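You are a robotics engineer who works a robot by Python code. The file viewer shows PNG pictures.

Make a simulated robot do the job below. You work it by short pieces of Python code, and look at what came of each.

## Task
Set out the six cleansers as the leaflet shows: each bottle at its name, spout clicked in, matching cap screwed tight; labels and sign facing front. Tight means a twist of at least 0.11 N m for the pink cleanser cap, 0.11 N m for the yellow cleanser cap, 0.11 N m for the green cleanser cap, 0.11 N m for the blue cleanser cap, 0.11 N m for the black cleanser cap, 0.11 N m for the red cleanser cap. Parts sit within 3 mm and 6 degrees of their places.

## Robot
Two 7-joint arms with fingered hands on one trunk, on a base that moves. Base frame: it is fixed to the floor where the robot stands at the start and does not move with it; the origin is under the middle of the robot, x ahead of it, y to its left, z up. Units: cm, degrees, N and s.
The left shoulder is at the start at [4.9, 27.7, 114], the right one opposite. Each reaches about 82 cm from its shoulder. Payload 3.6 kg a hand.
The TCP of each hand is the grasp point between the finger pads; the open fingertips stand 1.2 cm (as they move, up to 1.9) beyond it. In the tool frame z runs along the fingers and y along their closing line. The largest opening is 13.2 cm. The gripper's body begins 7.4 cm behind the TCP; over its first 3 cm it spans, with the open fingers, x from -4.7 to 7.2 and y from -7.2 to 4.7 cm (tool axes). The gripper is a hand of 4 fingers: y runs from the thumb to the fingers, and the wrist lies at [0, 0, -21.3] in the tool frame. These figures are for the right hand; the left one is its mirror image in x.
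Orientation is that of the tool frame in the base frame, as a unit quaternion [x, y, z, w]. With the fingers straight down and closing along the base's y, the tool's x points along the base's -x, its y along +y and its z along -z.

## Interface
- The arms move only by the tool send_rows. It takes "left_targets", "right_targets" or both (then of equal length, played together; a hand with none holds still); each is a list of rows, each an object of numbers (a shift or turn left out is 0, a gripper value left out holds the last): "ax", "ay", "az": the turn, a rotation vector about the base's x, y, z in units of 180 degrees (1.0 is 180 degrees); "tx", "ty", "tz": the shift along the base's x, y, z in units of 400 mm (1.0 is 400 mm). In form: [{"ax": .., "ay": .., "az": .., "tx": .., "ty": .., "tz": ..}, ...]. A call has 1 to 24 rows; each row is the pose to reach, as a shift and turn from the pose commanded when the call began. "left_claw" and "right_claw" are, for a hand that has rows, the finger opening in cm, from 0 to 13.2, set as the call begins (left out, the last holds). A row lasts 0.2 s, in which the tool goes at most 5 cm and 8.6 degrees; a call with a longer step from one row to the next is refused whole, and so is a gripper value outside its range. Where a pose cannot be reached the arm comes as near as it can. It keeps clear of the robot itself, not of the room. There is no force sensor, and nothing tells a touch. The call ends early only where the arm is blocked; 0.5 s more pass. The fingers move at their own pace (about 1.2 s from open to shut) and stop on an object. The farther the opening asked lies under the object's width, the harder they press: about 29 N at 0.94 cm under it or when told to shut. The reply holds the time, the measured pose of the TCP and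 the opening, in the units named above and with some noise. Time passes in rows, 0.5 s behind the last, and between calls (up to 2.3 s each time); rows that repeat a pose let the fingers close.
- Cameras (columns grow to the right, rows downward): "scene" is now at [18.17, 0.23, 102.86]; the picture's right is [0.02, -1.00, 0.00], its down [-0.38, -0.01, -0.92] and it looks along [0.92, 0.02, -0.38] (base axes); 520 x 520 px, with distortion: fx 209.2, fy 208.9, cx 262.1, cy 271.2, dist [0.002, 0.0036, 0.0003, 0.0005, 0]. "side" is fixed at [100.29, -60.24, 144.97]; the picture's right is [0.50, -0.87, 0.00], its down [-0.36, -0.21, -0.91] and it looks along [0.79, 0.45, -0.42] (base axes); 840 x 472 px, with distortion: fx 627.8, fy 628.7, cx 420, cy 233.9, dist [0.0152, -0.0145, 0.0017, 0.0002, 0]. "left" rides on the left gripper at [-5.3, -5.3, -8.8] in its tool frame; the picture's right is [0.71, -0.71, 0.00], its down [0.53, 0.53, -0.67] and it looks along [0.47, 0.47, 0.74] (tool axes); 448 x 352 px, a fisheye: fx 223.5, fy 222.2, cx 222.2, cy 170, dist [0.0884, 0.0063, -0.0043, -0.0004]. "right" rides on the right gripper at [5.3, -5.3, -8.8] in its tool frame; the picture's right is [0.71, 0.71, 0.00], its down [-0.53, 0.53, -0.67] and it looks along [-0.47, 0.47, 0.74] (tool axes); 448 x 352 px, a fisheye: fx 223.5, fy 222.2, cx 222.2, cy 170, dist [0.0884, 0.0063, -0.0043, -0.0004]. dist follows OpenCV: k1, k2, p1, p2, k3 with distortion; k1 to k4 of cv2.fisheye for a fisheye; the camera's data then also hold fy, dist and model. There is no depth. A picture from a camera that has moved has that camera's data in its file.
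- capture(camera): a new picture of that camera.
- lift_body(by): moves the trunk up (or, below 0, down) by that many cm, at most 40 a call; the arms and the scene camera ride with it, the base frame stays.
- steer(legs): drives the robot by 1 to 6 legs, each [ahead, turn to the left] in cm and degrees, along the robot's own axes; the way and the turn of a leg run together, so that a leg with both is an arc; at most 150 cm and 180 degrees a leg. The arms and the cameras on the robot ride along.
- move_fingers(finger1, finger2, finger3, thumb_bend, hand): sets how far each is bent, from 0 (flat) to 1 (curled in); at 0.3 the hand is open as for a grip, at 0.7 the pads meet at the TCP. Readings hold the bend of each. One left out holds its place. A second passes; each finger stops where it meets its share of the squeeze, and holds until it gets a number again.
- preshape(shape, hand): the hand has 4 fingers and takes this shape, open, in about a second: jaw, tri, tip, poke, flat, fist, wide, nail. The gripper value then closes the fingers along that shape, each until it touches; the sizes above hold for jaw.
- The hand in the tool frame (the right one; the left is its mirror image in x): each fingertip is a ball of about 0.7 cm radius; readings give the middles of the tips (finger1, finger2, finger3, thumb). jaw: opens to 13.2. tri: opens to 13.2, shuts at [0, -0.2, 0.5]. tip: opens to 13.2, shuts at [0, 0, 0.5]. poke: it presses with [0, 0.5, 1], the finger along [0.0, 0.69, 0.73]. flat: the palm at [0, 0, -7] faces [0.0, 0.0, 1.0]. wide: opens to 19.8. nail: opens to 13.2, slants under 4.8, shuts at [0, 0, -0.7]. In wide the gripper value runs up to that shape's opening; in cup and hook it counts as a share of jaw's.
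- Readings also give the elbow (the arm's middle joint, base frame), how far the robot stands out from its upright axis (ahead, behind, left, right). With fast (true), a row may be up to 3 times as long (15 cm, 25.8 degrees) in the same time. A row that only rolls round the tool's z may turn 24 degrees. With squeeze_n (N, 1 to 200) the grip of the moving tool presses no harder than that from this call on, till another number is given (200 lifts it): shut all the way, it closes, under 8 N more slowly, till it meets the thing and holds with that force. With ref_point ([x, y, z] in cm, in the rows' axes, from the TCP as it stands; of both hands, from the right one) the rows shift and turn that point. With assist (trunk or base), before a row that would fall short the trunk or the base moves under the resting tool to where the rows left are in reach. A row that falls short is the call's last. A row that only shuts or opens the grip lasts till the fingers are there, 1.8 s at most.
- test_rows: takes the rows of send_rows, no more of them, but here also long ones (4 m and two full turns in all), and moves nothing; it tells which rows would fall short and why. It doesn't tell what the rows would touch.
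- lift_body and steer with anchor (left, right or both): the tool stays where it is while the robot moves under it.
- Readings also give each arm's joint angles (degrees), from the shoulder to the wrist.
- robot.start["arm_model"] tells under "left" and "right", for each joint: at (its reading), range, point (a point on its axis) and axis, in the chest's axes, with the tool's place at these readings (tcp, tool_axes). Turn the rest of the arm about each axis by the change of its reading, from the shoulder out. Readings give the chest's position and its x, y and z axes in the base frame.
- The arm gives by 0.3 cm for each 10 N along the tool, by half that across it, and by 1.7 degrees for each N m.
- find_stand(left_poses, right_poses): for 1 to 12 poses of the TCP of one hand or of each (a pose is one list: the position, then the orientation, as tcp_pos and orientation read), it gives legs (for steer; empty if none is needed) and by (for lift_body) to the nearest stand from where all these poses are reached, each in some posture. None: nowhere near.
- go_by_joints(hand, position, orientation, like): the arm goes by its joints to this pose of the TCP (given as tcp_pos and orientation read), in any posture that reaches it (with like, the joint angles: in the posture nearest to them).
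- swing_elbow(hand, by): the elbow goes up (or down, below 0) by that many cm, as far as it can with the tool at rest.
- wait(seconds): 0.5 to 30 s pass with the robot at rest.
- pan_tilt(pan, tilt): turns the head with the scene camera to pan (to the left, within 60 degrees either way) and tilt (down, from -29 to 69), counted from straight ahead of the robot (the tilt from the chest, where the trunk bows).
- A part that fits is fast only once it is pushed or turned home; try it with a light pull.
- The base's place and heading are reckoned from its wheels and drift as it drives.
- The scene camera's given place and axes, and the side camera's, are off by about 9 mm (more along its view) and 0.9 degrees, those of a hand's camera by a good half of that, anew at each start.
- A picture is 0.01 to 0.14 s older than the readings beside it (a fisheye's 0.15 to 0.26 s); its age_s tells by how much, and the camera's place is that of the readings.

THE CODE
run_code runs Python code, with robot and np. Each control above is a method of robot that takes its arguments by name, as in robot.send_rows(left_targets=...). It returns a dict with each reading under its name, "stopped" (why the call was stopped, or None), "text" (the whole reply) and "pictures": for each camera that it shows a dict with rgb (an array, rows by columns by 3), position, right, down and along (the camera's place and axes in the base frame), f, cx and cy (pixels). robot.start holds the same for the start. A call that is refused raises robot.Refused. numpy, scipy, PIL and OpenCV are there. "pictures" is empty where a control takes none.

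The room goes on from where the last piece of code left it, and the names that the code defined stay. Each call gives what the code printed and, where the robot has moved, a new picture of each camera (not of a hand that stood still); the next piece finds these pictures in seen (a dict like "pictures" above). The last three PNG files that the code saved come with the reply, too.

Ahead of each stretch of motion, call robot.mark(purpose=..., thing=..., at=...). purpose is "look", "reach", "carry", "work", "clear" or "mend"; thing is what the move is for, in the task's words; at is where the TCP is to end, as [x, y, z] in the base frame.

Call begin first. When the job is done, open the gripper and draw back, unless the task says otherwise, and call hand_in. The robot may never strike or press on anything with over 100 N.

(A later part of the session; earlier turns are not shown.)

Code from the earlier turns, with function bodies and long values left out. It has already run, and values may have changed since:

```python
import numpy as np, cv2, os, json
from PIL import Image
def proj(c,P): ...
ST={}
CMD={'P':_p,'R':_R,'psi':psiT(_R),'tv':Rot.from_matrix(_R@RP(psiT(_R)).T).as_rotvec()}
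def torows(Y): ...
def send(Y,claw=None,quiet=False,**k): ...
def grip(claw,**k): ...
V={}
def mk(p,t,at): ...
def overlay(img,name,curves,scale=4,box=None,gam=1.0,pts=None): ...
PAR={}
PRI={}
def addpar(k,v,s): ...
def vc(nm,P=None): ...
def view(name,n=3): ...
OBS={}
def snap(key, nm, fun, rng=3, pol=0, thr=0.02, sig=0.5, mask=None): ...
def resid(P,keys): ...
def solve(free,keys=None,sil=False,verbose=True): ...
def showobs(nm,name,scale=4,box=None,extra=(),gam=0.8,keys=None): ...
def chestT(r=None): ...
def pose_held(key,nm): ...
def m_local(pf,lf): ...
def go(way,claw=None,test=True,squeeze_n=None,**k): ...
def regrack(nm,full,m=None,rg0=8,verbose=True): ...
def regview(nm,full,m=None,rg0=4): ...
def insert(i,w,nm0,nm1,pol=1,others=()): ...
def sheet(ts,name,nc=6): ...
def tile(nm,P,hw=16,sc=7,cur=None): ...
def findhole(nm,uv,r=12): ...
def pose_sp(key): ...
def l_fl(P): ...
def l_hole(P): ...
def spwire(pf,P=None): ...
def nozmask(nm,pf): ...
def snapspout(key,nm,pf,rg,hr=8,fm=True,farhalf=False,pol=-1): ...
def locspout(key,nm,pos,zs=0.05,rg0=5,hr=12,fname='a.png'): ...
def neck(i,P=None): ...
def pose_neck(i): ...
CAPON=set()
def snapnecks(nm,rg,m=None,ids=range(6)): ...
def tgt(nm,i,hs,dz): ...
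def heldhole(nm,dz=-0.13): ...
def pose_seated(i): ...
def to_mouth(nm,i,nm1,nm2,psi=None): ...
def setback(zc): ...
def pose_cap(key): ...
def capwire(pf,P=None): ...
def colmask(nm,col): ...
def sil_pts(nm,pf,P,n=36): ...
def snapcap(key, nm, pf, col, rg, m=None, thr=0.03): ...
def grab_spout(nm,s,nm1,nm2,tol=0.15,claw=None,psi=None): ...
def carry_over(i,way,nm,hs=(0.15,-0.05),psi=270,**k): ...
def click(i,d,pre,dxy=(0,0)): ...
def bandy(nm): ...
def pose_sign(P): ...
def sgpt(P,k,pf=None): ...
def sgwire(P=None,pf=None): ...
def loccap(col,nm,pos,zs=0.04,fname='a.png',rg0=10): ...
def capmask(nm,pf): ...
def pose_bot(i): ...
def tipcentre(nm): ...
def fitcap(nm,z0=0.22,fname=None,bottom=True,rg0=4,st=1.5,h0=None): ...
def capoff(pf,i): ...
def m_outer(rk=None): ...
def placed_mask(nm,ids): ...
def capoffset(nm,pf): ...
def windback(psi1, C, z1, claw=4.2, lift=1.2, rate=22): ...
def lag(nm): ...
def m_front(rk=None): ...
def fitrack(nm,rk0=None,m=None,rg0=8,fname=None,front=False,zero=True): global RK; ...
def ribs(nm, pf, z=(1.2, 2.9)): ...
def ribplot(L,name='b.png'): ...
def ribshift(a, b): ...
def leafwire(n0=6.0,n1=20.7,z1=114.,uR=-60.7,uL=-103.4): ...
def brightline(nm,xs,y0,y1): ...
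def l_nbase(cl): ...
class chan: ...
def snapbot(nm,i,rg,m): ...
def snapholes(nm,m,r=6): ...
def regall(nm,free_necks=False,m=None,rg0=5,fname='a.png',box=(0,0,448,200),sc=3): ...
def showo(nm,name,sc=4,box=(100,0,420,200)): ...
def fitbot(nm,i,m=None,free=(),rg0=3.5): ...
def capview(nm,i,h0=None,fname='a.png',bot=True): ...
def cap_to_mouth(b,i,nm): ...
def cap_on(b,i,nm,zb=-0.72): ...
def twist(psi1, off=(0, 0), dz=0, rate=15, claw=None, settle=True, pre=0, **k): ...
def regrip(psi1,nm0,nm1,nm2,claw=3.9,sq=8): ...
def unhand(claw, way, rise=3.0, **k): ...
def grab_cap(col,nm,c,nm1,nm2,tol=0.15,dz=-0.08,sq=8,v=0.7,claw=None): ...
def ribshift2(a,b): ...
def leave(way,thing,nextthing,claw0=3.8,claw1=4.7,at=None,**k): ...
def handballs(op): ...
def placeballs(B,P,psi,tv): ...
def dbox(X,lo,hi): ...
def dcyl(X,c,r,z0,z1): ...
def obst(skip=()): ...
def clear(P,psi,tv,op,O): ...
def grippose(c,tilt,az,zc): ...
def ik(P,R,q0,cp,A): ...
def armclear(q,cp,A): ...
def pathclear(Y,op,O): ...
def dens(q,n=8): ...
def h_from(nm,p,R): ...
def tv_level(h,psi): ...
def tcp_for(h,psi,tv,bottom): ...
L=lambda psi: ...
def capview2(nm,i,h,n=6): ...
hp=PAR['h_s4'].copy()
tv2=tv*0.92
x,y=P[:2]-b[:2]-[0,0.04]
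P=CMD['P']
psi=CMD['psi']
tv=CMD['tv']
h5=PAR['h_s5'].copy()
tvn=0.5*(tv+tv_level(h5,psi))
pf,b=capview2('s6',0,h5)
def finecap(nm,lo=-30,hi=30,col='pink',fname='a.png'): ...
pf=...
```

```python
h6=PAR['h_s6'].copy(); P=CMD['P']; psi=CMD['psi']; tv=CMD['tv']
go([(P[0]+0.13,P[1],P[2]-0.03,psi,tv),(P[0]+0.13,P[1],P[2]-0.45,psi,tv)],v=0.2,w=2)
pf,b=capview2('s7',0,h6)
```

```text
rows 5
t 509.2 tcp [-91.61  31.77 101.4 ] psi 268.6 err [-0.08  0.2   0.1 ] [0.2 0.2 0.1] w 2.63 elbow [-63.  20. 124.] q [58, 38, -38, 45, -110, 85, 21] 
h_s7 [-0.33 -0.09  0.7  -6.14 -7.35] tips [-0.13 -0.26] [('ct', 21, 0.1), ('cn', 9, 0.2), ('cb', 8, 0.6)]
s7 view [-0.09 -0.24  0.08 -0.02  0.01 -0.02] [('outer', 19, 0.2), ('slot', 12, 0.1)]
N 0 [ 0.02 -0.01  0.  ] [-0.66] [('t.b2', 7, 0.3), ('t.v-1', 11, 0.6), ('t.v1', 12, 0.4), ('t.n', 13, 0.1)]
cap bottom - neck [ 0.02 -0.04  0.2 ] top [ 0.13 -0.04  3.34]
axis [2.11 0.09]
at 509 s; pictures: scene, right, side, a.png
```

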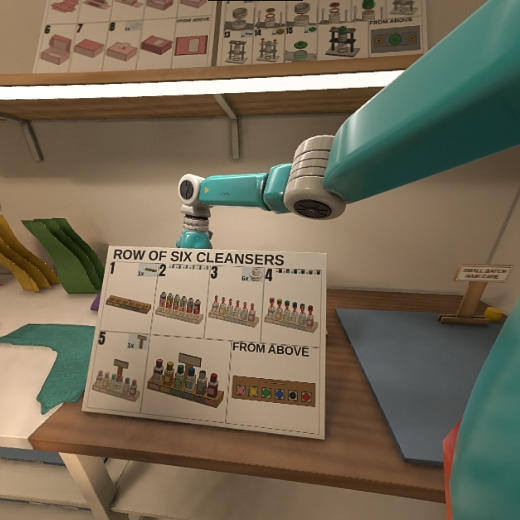

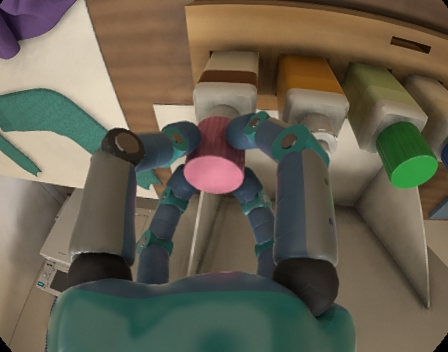

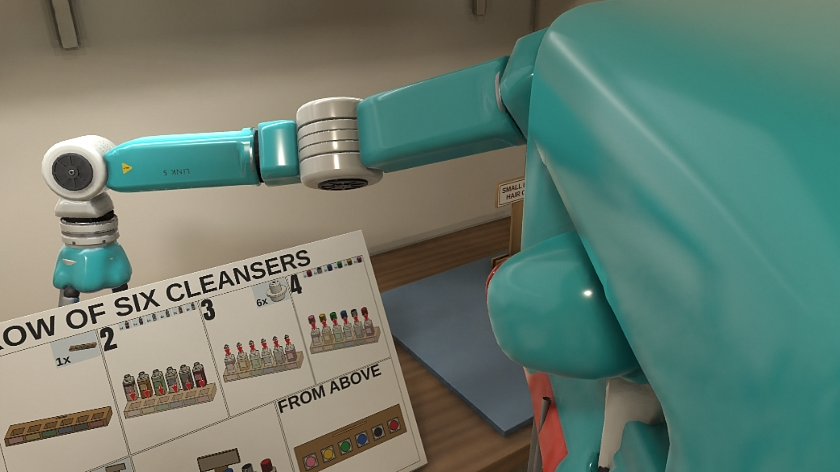

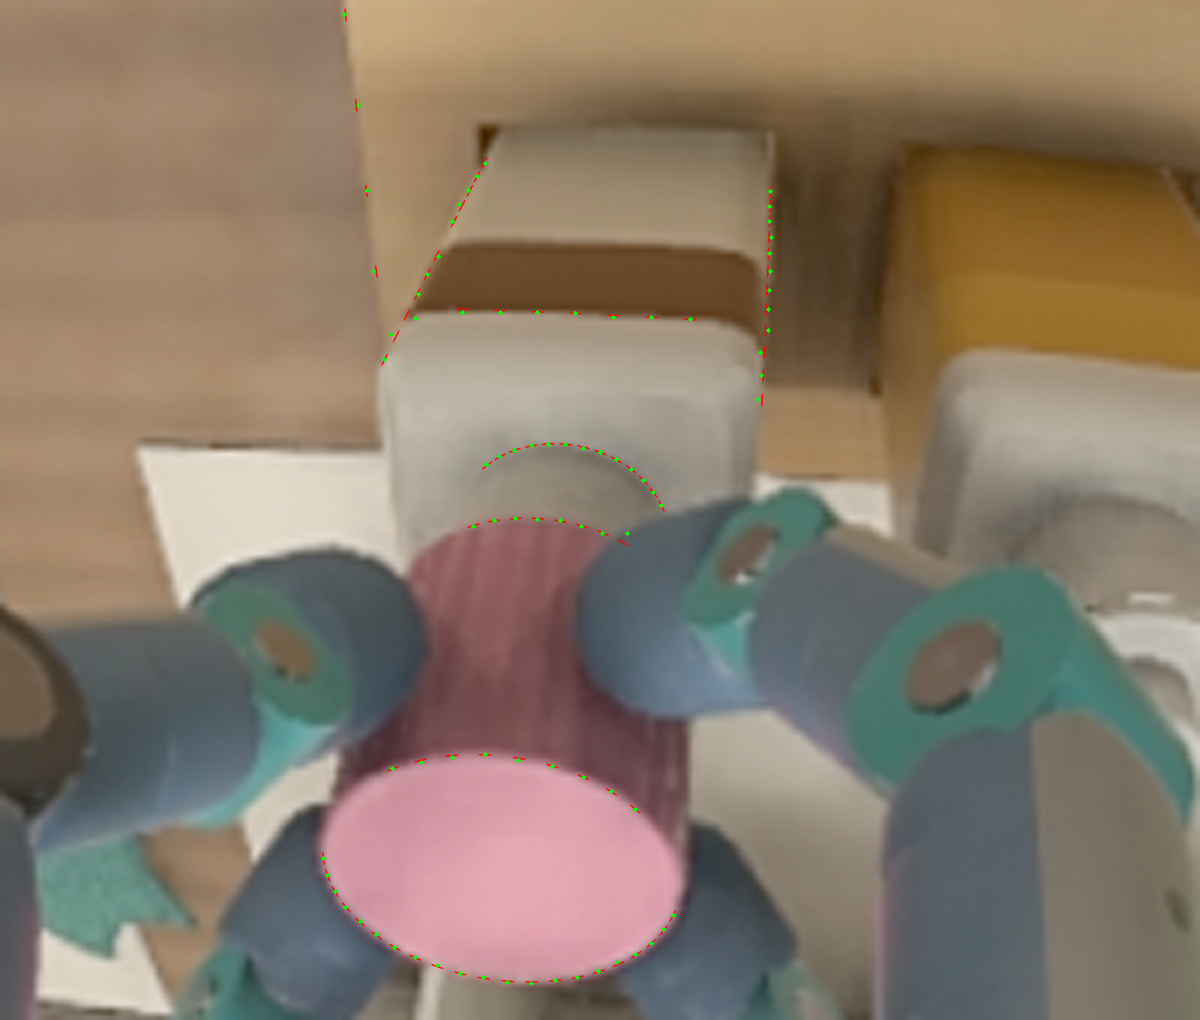

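```python
P=CMD['P']; psi=CMD['psi']; tv=CMD['tv']; d=np.array([0.05,0.17])
Y=np.array([np.r_[P+[d[0]*a,d[1]*a,z],psi,tv] for a,z in ((0.2,0.2),(0.9,0.3),(1,0.25),(1,0.1),(1,-0.08),(1,-0.25),(1,-0.36),(1,-0.38))])
send(Y)
pf,b=capview2('s8',0,h6)
```

```text
t 511.4 tcp [-91.51  31.95 100.86] psi 268.6 err [-0.02  0.21 -0.06] [0.  0.1 0.1] w 2.6 elbow [-64.  19. 124.] q [58, 38, -38, 44, -110, 84, 20] 
h_s8 [-0.25 -0.12  0.67 -5.47 -5.48] tips [-0.1  -0.29] [('ct', 21, 0.2), ('cn', 9, 0.1), ('cb', 7, 0.5)]
s8 view [-0.02 -0.18  0.16 -0.01 -0.02 -0.03] [('outer', 19, 0.1), ('slot', 12, 0.1)]
N 0 [ 0.04 -0.07  0.01] [0.7] [('t.b2', 7, 0.2), ('t.v-1', 12, 0.6), ('t.v1', 6, 0.8), ('t.n', 10, 0.2)]
cap bottom - neck [ 0.11  0.18 -0.38] top [0.28 0.28 2.76]
axis [2.95 1.92]
at 511 s; pictures: scene, right, side, a.png
```

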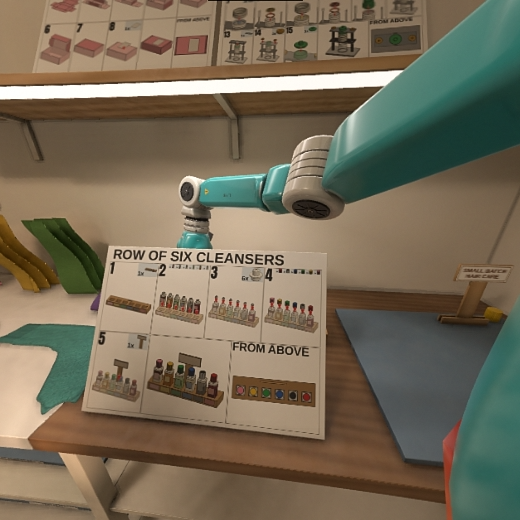

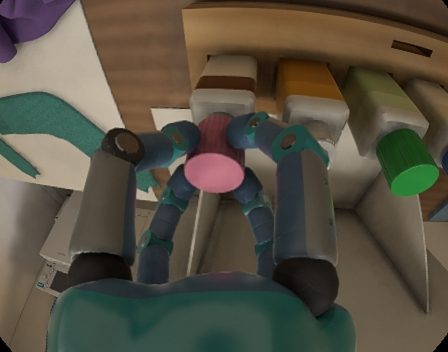

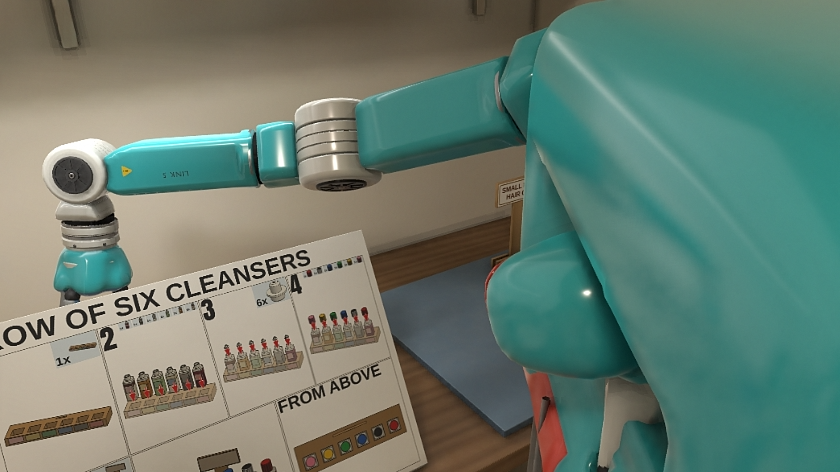

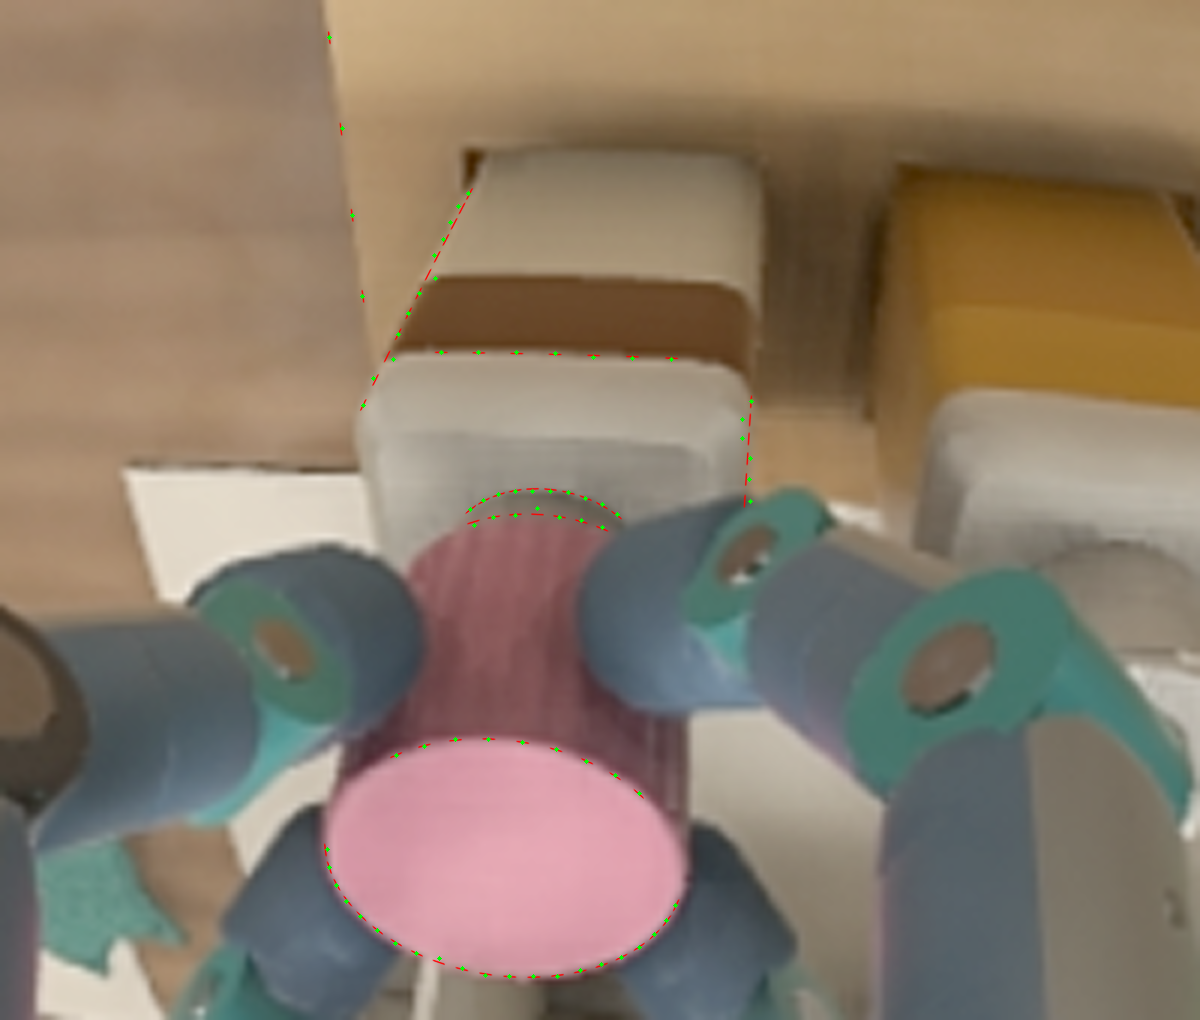

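```python
mk('carry','pink cleanser cap',(neck(0)[0],neck(0)[1],100.4))
h8=PAR['h_s8'].copy(); P=CMD['P']; psi=CMD['psi']; tv=CMD['tv']
tvn=tv_level(h8-[0,0,0,0.1,0.6,0],psi); d=tcp_for(h8,psi,tvn,np.zeros(3))-tcp_for(h8,psi,tv,np.zeros(3))+[-0.06,-0.04,-0.45]; print(np.degrees(tv),np.degrees(tvn),d)
go([(P[0]+d[0]*0.7,P[1]+d[1]*0.7,P[2]+d[2]*0.4,psi,tv+(tvn-tv)*0.7),(P[0]+d[0],P[1]+d[1],P[2]+d[2],psi,tvn)],v=0.2,w=1.2)
view('s9',5); pf=fitcap('s9',h0=h8,st=3); regall('s9',m=capmask('s9',pf)); b=capoff(pf,0); print('axis',np.degrees(pf(PAR)[1][:2,2])); showo('s9','a.png',6,(130,30,330,200))
```

```text
[-7.27  8.6   0.  ] [-5.88  5.78  0.  ] [-0.18 -0.1  -0.45]
rows 6
t 513.1 tcp [-91.79  31.88 100.49] psi 268.2 err [-0.12  0.25  0.02] [ 0.  -0.1 -0.1] w 2.61 elbow [-65.  19. 125.] q [60, 36, -41, 40, -112, 85, 20] 
h_s9 [-0.27 -0.13  0.66 -5.28 -5.48] tips [-0.1  -0.29] [('ct', 21, 0.1), ('cn', 9, 0.1), ('cb', 7, 0.7)]
s9 view [ 0.07 -0.19  0.05 -0.01 -0.02 -0.05] [('outer', 19, 0.1), ('slot', 12, 0.1)]
cap bottom - neck [-0.01  0.07 -0.82] top [-0.    0.11  2.32]
axis [0.14 0.57]
at 513 s; pictures: scene, right, side, a.png
```

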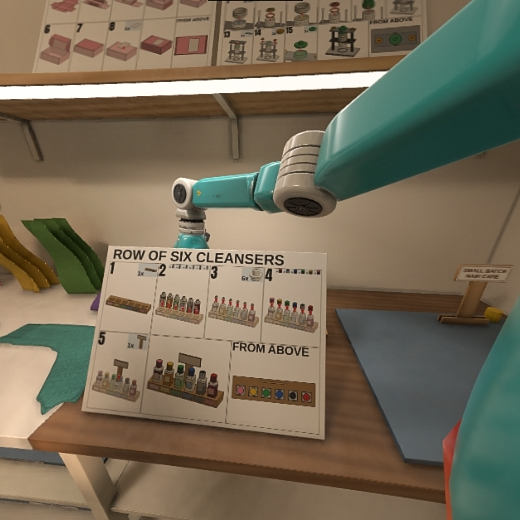

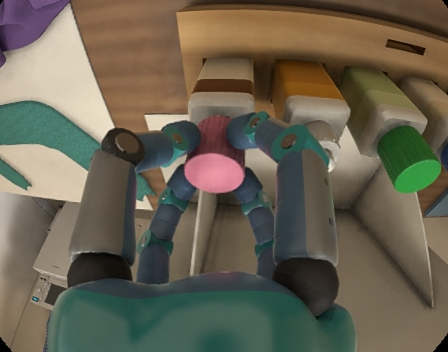

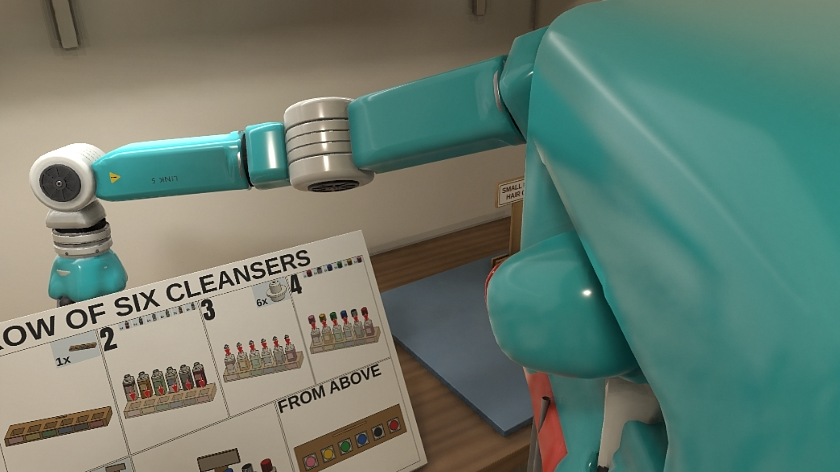

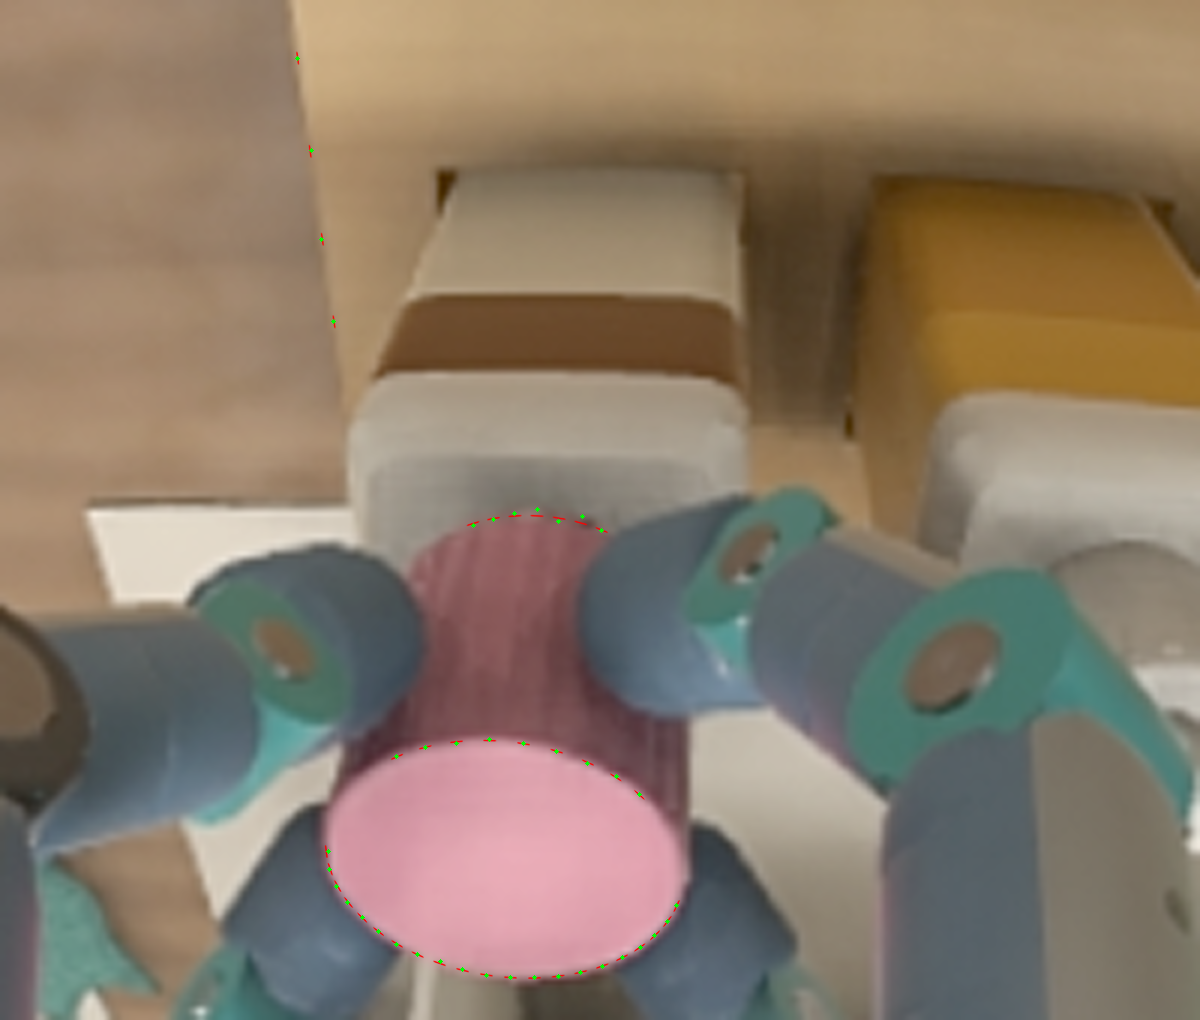

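```python
def upright_wind(psi1,C,z1,claw=4.3,lift=1.0,rate=22):
    P=CMD['P'].copy(); p0=CMD['psi']; tv=CMD['tv']; z0=P[2]; zt=z1+lift; n=int(np.ceil(abs(psi1-p0-12)/rate))+2
    w_=np.minimum(1,np.minimum(np.arange(1,n+1)+1,np.arange(n,0,-1))/3.); s=np.cumsum(w_)/w_.sum()
    Y=[np.r_[P[:2],z0,p0,tv]]+[np.r_[P[:2]+(C-P[:2])*a,z0+(zt-z0)*a,p0+dp,tv*(1-a)] for a,dp in ((0.1,0),(0.4,1),(0.75,4),(1,11))]
    Y+=[np.r_[C,zt,p0+11+(psi1-p0-14)*a,0,0,0] for a in s]+[np.r_[C,z1+lift*a,psi1,0,0,0] for a in (0.55,0.15,0.02,0)]
    Y=np.array(Y); t=robot.test_rows(right_targets=torows(Y[:24]))['text'].split('\n')[0]
    if not t.startswith('every'): raise RuntimeError(t)
    print('rows',len(Y)); return send(Y,claw)
C=CMD['P'][:2]+capoffset('s9',pf)-[0,0.07]; print(C)
mk('reach','pink cleanser cap',(neck(0)[0],neck(0)[1],100.8))
upright_wind(418,C,100.85)
view('s10',5); pf=fitcap('s10',h0=[0,0,0.25,0,0,0],rg0=6,fname='a.png'); print('off',capoffset('s10',pf)); regall('s10',m=capmask('s10',pf)); b=capoff(pf,0); print('axis',np.degrees(pf(PAR)[1][:2,2]))
```

```text
[-91.49  31.36]
rows 18
t 517.7 tcp [-91.52  31.58 100.84] psi 57.9 err [-0.03  0.22 -0.01] [-0.1  0.3 -0.1] w 4.35 elbow [-66.  19. 127.] q [64, 38, -56, 44, -107, 83, -122] 
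h_s10 [ 0.   -0.1   0.18  0.52  0.97] tips [-0.02  0.01] [('ct', 21, 0.2), ('cn', 9, 0.1), ('cb', 9, 0.3)]
off [-0.09  0.05]
s10 view [ 0.04 -0.3   0.07 -0.01 -0.02  0.06] [('outer', 7, 0.2), ('front', 16, 0.2), ('q1', 2, 0.5)]
cap bottom - neck [ 0.03  0.14 -0.82] top [-0.    0.12  2.32]
axis [-0.66 -0.43]
at 518 s; pictures: scene, right, side, a.png
```

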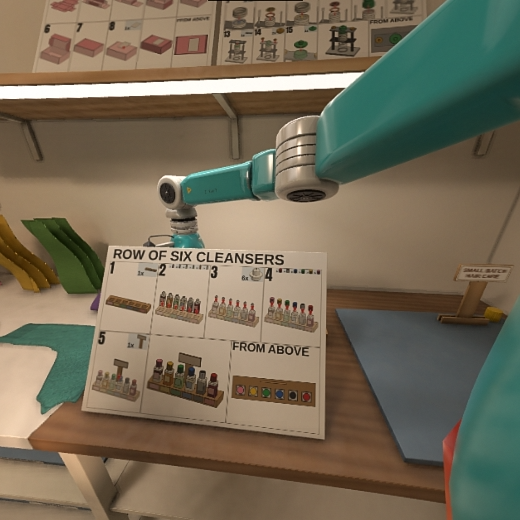

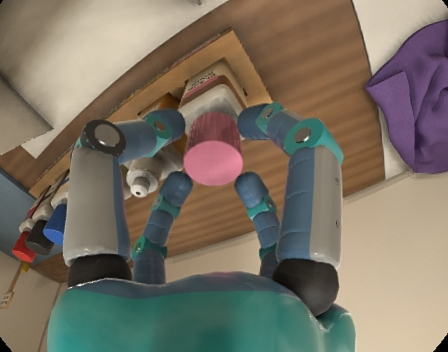

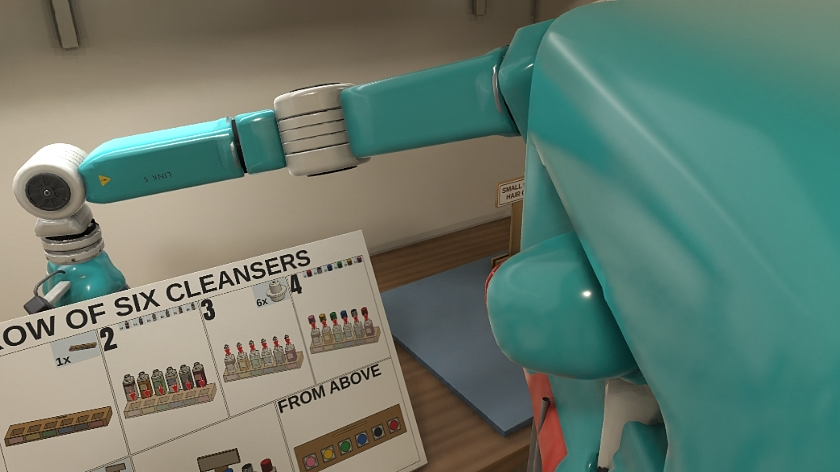

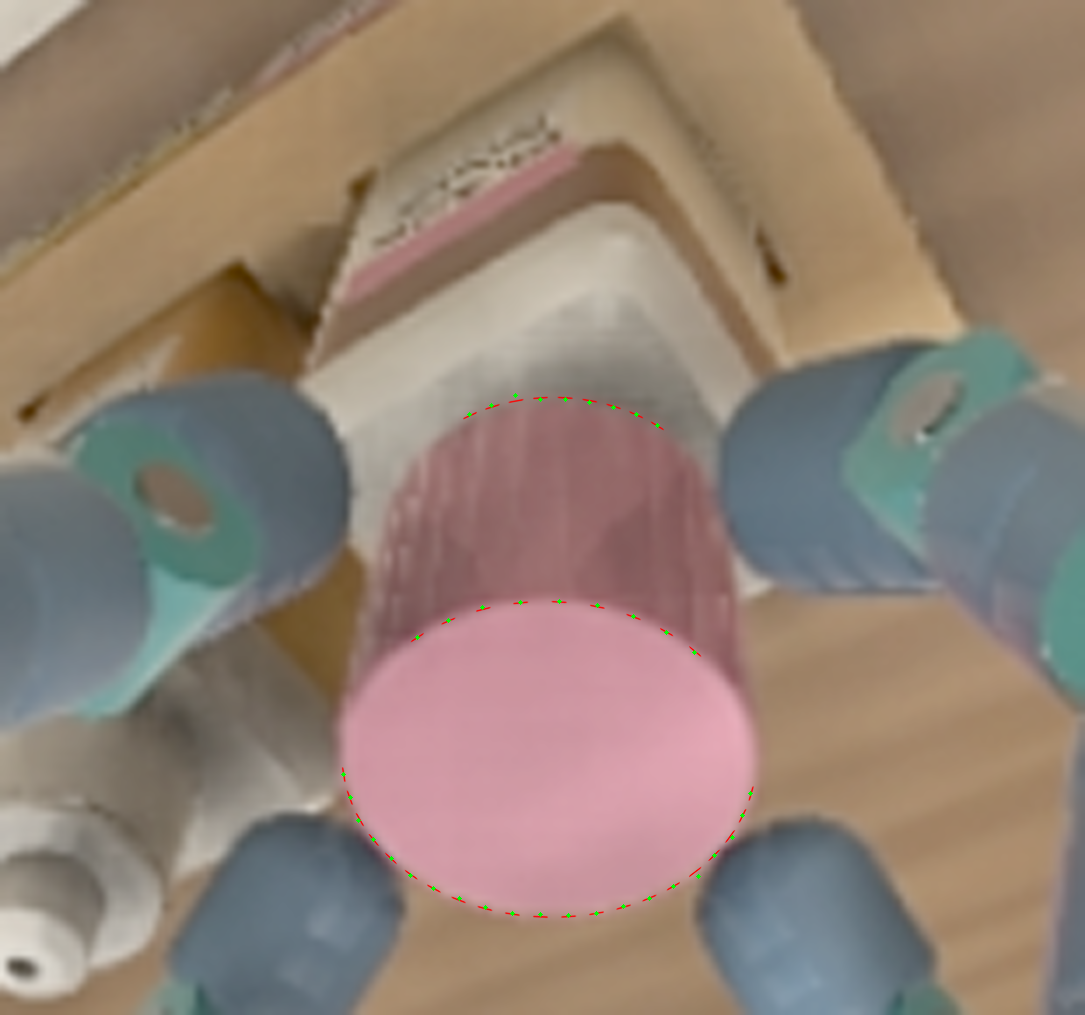

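```python
mk('work','pink cleanser cap',(neck(0)[0],neck(0)[1],100.4))
grip(0,squeeze_n=8); view('s11',5); pf=fitcap('s11',z0=0.25)
twist(132,capoffset('s11',pf),dz=-0.22,pre=-0.2,rate=17)
view('s12',5); pf=fitcap('s12',z0=0.3,fname='a.png'); lag('s12'); regall('s12',m=capmask('s12',pf)); capoff(pf,0); print(armclear(ST['right_joint angles'],*chestT()))
```

```text
t 519.2 tcp [-91.48  31.58 100.84] psi 57.9 err [ 0.    0.22 -0.01] [-0.1  0.3 -0.1] w 2.66 elbow [-65.  19. 126.] q [64, 38, -56, 44, -107, 83, -122] 
h_s11 [-0.04 -0.15  0.31  0.64  1.1 ] tips [-0.04 -0.18] [('ct', 21, 0.2), ('cn', 9, 0.1), ('cb', 9, 0.2)]
rows 23
t 524.3 tcp [-91.45  31.69 100.43] psi 131.9 err [-0.    0.15  0.  ] [-0.4 -0.2 -0.1] w 2.79 elbow [-66.  18. 123.] q [59, 31, -32, 41, -129, 91, 158] 
h_s12 [-0.04 -0.15  0.43  0.16  0.53] tips [-0.02 -0.11] [('ct', 21, 0.2), ('cn', 9, 0.2), ('cb', 9, 0.1)]
s12 lag deg [-0.28 -0.04 -0.12] [-0.38 -0.17 -0.07] pos err [ 0.02  0.17 -0.  ] z 100.43 tips [[2.1, 0.03, 0.39], [-0.02, 2.07, 0.5], [-1.98, 0.02, 0.55], [-0.02, -1.89, 0.52]] 2.79
s12 view [ 0.02 -0.37  0.06 -0.02  0.06 -0.07] [('outer', 3, 0.3), ('front', 9, 0.1), ('q1', 2, 0.6)]
cap bottom - neck [ 0.02  0.14 -1.05] top [0.04 0.13 2.1 ]
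[11.1 10.6 11.1]
at 524 s; pictures: scene, right, side, a.png
```

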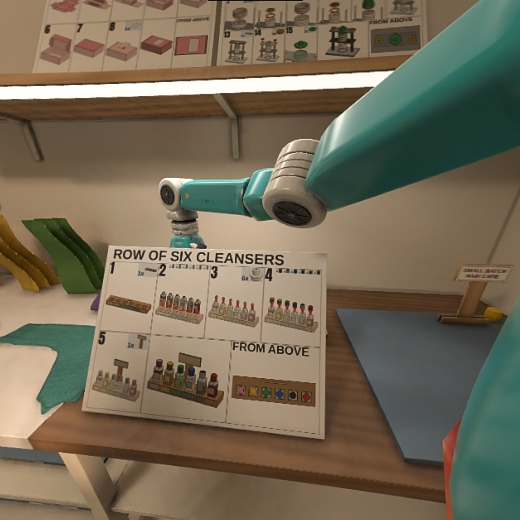

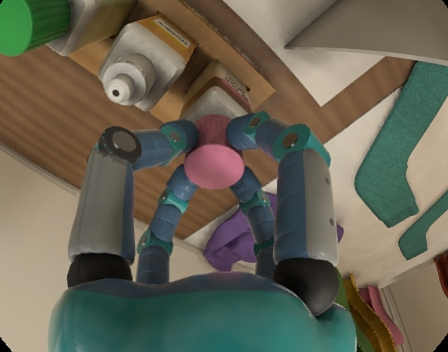

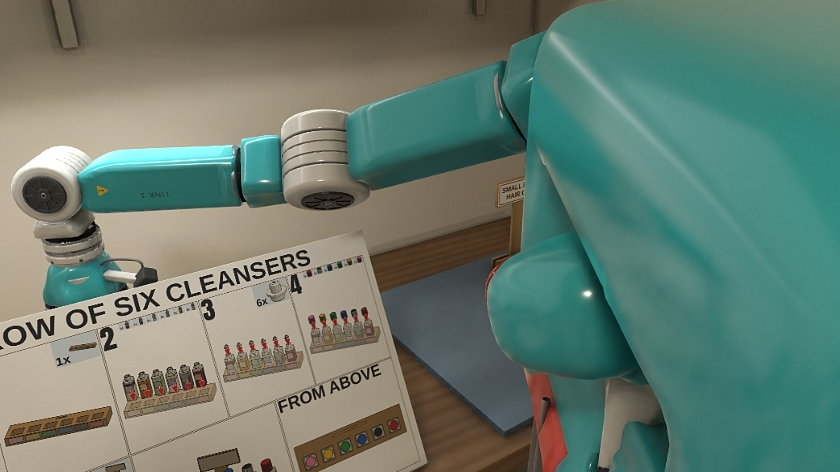

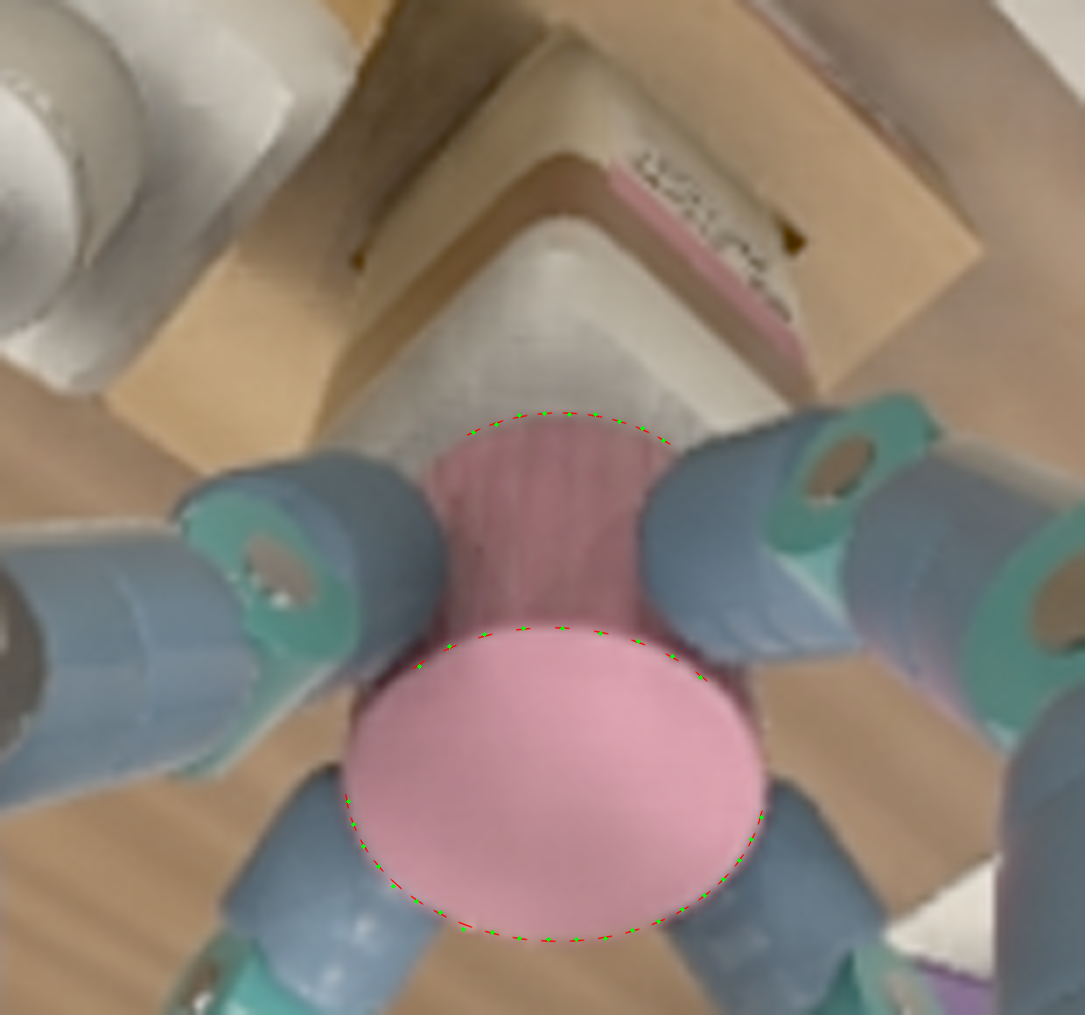

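```python
off=regrip(418,'s12','s13','s14',claw=4.1)
twist(134,off,dz=-0.3,rate=17)
view('s15',6); pf=fitcap('s15',z0=0.3,fname='a.png'); lag('s15'); regall('s15',m=capmask('s15',pf)); capoff(pf,0)
```

```text
rows 22 max step 21.538461538461547
t 529.9 tcp [-91.78  31.7  100.53] psi 58.2 err [-0.2   0.22 -0.11] [-0.1  0.1  0.2] w 4.14 elbow [-66.  19. 126.] q [64, 36, -54, 42, -109, 83, -124] 
h_s13 [0.05 0.05 0.31 0.56 0.98] tips [ 0.08 -0.03] [('ct', 21, 0.3), ('cn', 9, 0.2), ('cb', 9, 0.2)]
off [ 0.02 -0.06]
t 531.0 tcp [-91.79  31.71 100.55] psi 58.2 err [-0.21  0.24 -0.09] [-0.2  0.2  0.2] w 2.7 elbow [-66.  19. 126.] q [64, 36, -54, 42, -109, 83, -124] 
h_s14 [0.04 0.04 0.29 0.04 0.94] tips [0.01 0.06] [('ct', 21, 0.1), ('cn', 9, 0.2), ('cb', 9, 0.1)]
rows 21
t 535.7 tcp [-91.69  31.66 100.41] psi 134.3 err [-0.07  0.24  0.07] [-0.3 -0.3  0.3] w 2.7 elbow [-67.  17. 124.] q [60, 31, -33, 40, -128, 90, 156] 
h_s15 [-0.02 -0.04  0.35  0.27  0.57] tips [-0.01  0.01] [('ct', 21, 0.1), ('cn', 9, 0.2), ('cb', 9, 0.1)]
s15 lag deg [-0.24 -0.24  0.27] [-0.34 -0.33  0.29] pos err [-0.08  0.25  0.04] z 100.38 tips [[1.99, -0.04, 0.6], [-0.04, 1.97, 0.48], [-2.02, 0.0, 0.52], [0.02, -1.96, 0.47]] 2.7
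s15 view [ 0.08 -0.39 -0.02 -0.01  0.06 -0.14] [('outer', 3, 0.2), ('front', 8, 0.1), ('q1', 2, 0.7)]
cap bottom - neck [-0.08  0.14 -1.25] top [-0.08  0.13  1.89]
at 536 s; pictures: scene, side, a.png
```

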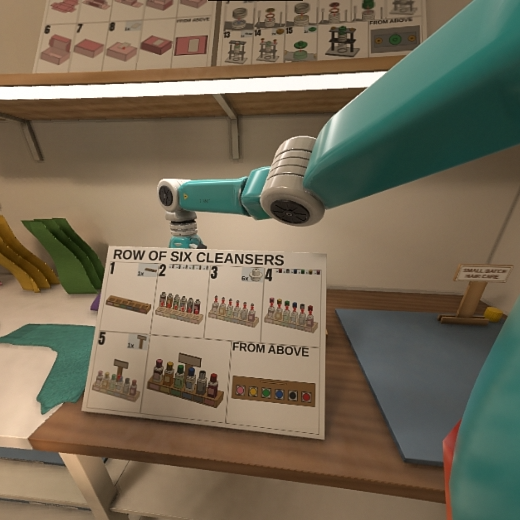

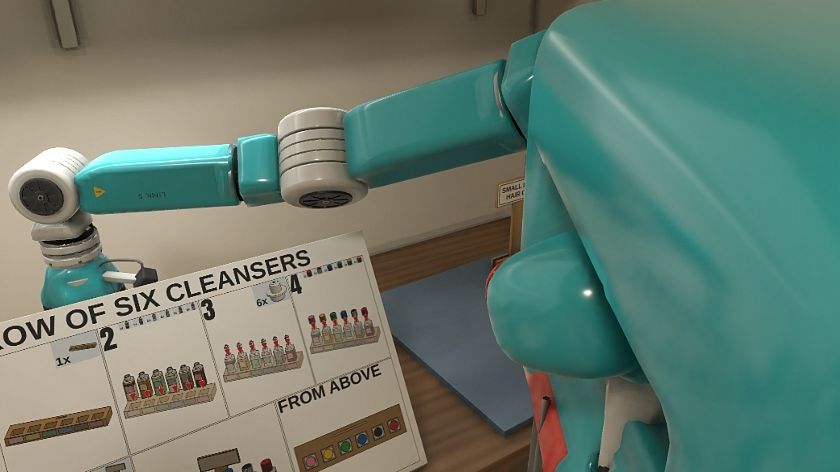

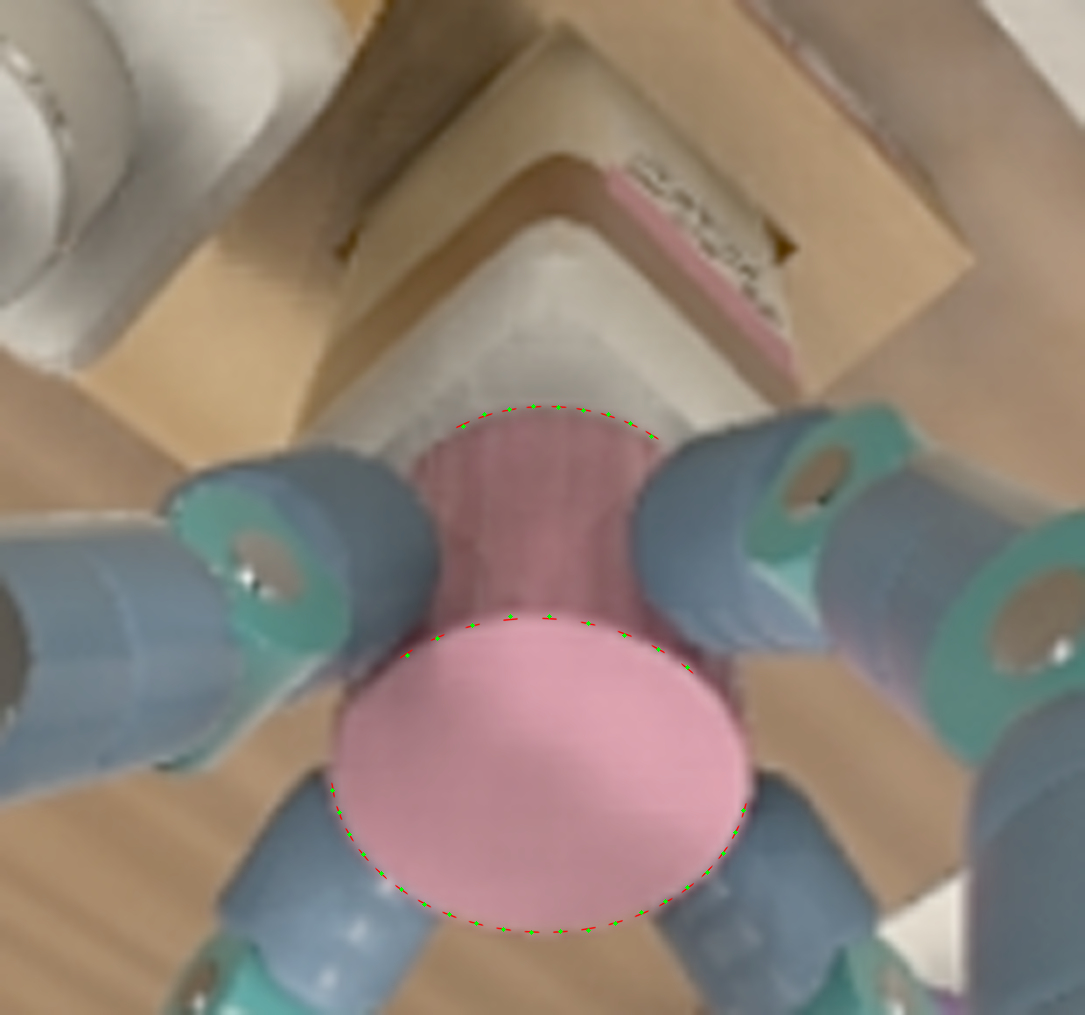

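```python
twist(129,capoffset('s15',pf),rate=3)
view('s16',8); pf=fitcap('s16',z0=0.3); lag('s16'); ribshift2('s15','s16'); regall('s16',m=capmask('s16',pf)); capoff(pf,0)
```

```text
rows 6
t 537.1 tcp [-91.65  31.66 100.36] psi 129.7 err [-0.03  0.24  0.02] [-0.1  0.1  0.7] w 2.73 elbow [-66.  17. 123.] q [59, 30, -30, 41, -131, 91, 160] 
h_s16 [-0.   -0.04  0.37  0.44  0.5 ] tips [-0.01  0.  ] [('ct', 21, 0.1), ('cn', 9, 0.2), ('cb', 9, 0.1)]
s16 lag deg [-0.03  0.04  0.89] [-0.09  0.06  0.73] pos err [-0.16  0.18 -0.03] z 100.31 tips [[1.99, -0.04, 0.6], [-0.04, 1.97, 0.48], [-2.0, -0.03, 0.47], [0.02, -1.96, 0.47]] 2.73
s15 s16 [(np.float64(-8.0), np.float64(0.33)), (np.float64(-7.0), np.float64(0.37)), (np.float64(-6.0), np.float64(0.23)), (np.float64(-5.0), np.float64(0.05)), (np.float64(-4.0), np.float64(-0.15)), (np.float64(-3.0), np.float64(-0.34)), (np.float64(-2.0), np.float64(-0.46)), (np.float64(-1.0), np.float64(-0.45)), (np.float64(0.0), np.float64(-0.26)), (np.float64(1.0), np.float64(0.1)), (np.float64(2.0), np.float64(0.53)), (np.float64(3.0), np.float64(0.85)), (np.float64(4.0), np.float64(0.83)), (np.float64(5.0), np.float64(0.43)), (np.float64(6.0), np.float64(-0.09)), (np.float64(7.0), np.float64(-0.46)), (np.float64(8.0), np.float64(-0.62))]
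s16 view [ 0.2  -0.33  0.   -0.02  0.06 -0.17] [('outer', 3, 0.3), ('front', 9, 0.1), ('q1', 2, 0.7)]
cap bottom - neck [-0.04  0.13 -1.28] top [-0.04  0.1   1.86]
at 537 s; pictures: scene, right, side, b.png
```

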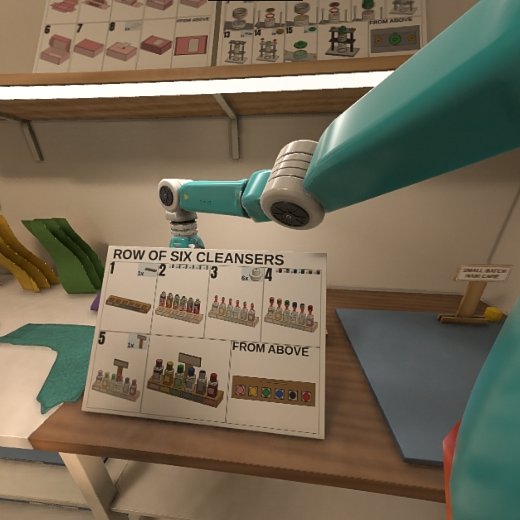

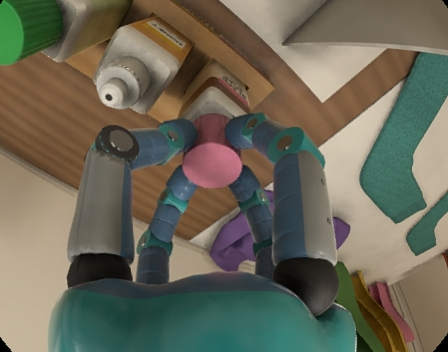

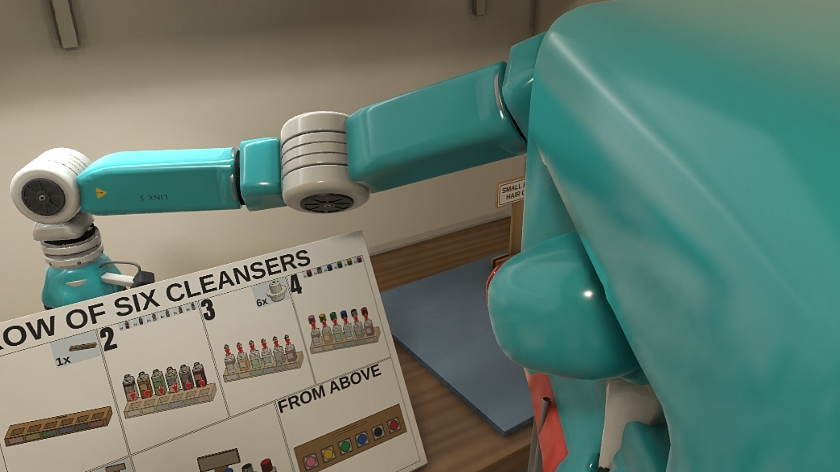

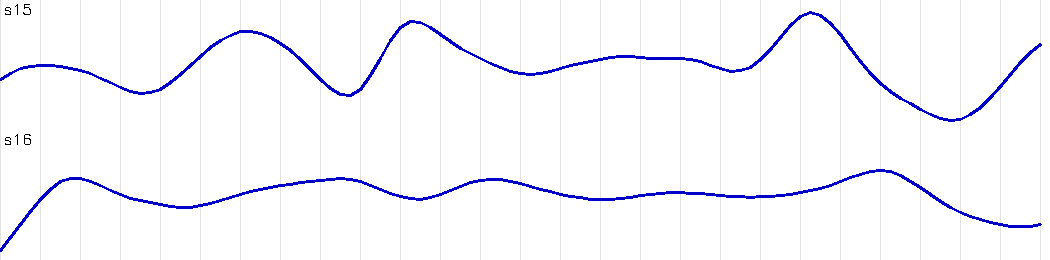

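```python
CAPON.add(0)
addpar('cyellow',[-6.6,42.6,90.24],[1,1,0.02]); addpar('sgL',PAR['sg']+[0.5,-0.15,0,0],[1,1,2,0.5])
ims=[]
for nm in ('s0','s1'):
    cv=vc(nm); P2=dict(PAR); P2['sg']=PAR['sgL']; uv=proj(cv,np.array([-9.3,41,88.5]))
    ims.append(overlay(V[nm],None,[(proj(cv,dens(q)),1) for q in sgwire(P2)]+[(proj(cv,q),k) for q,k in capwire(pose_cap('cyellow'))[1:]],scale=9,box=(115,int(uv[1])-35,265,int(uv[1])+40),gam=0.55))
Image.fromarray(np.vstack(ims)).save('a.png')
```

```text
at 537 s; pictures: a.png
```

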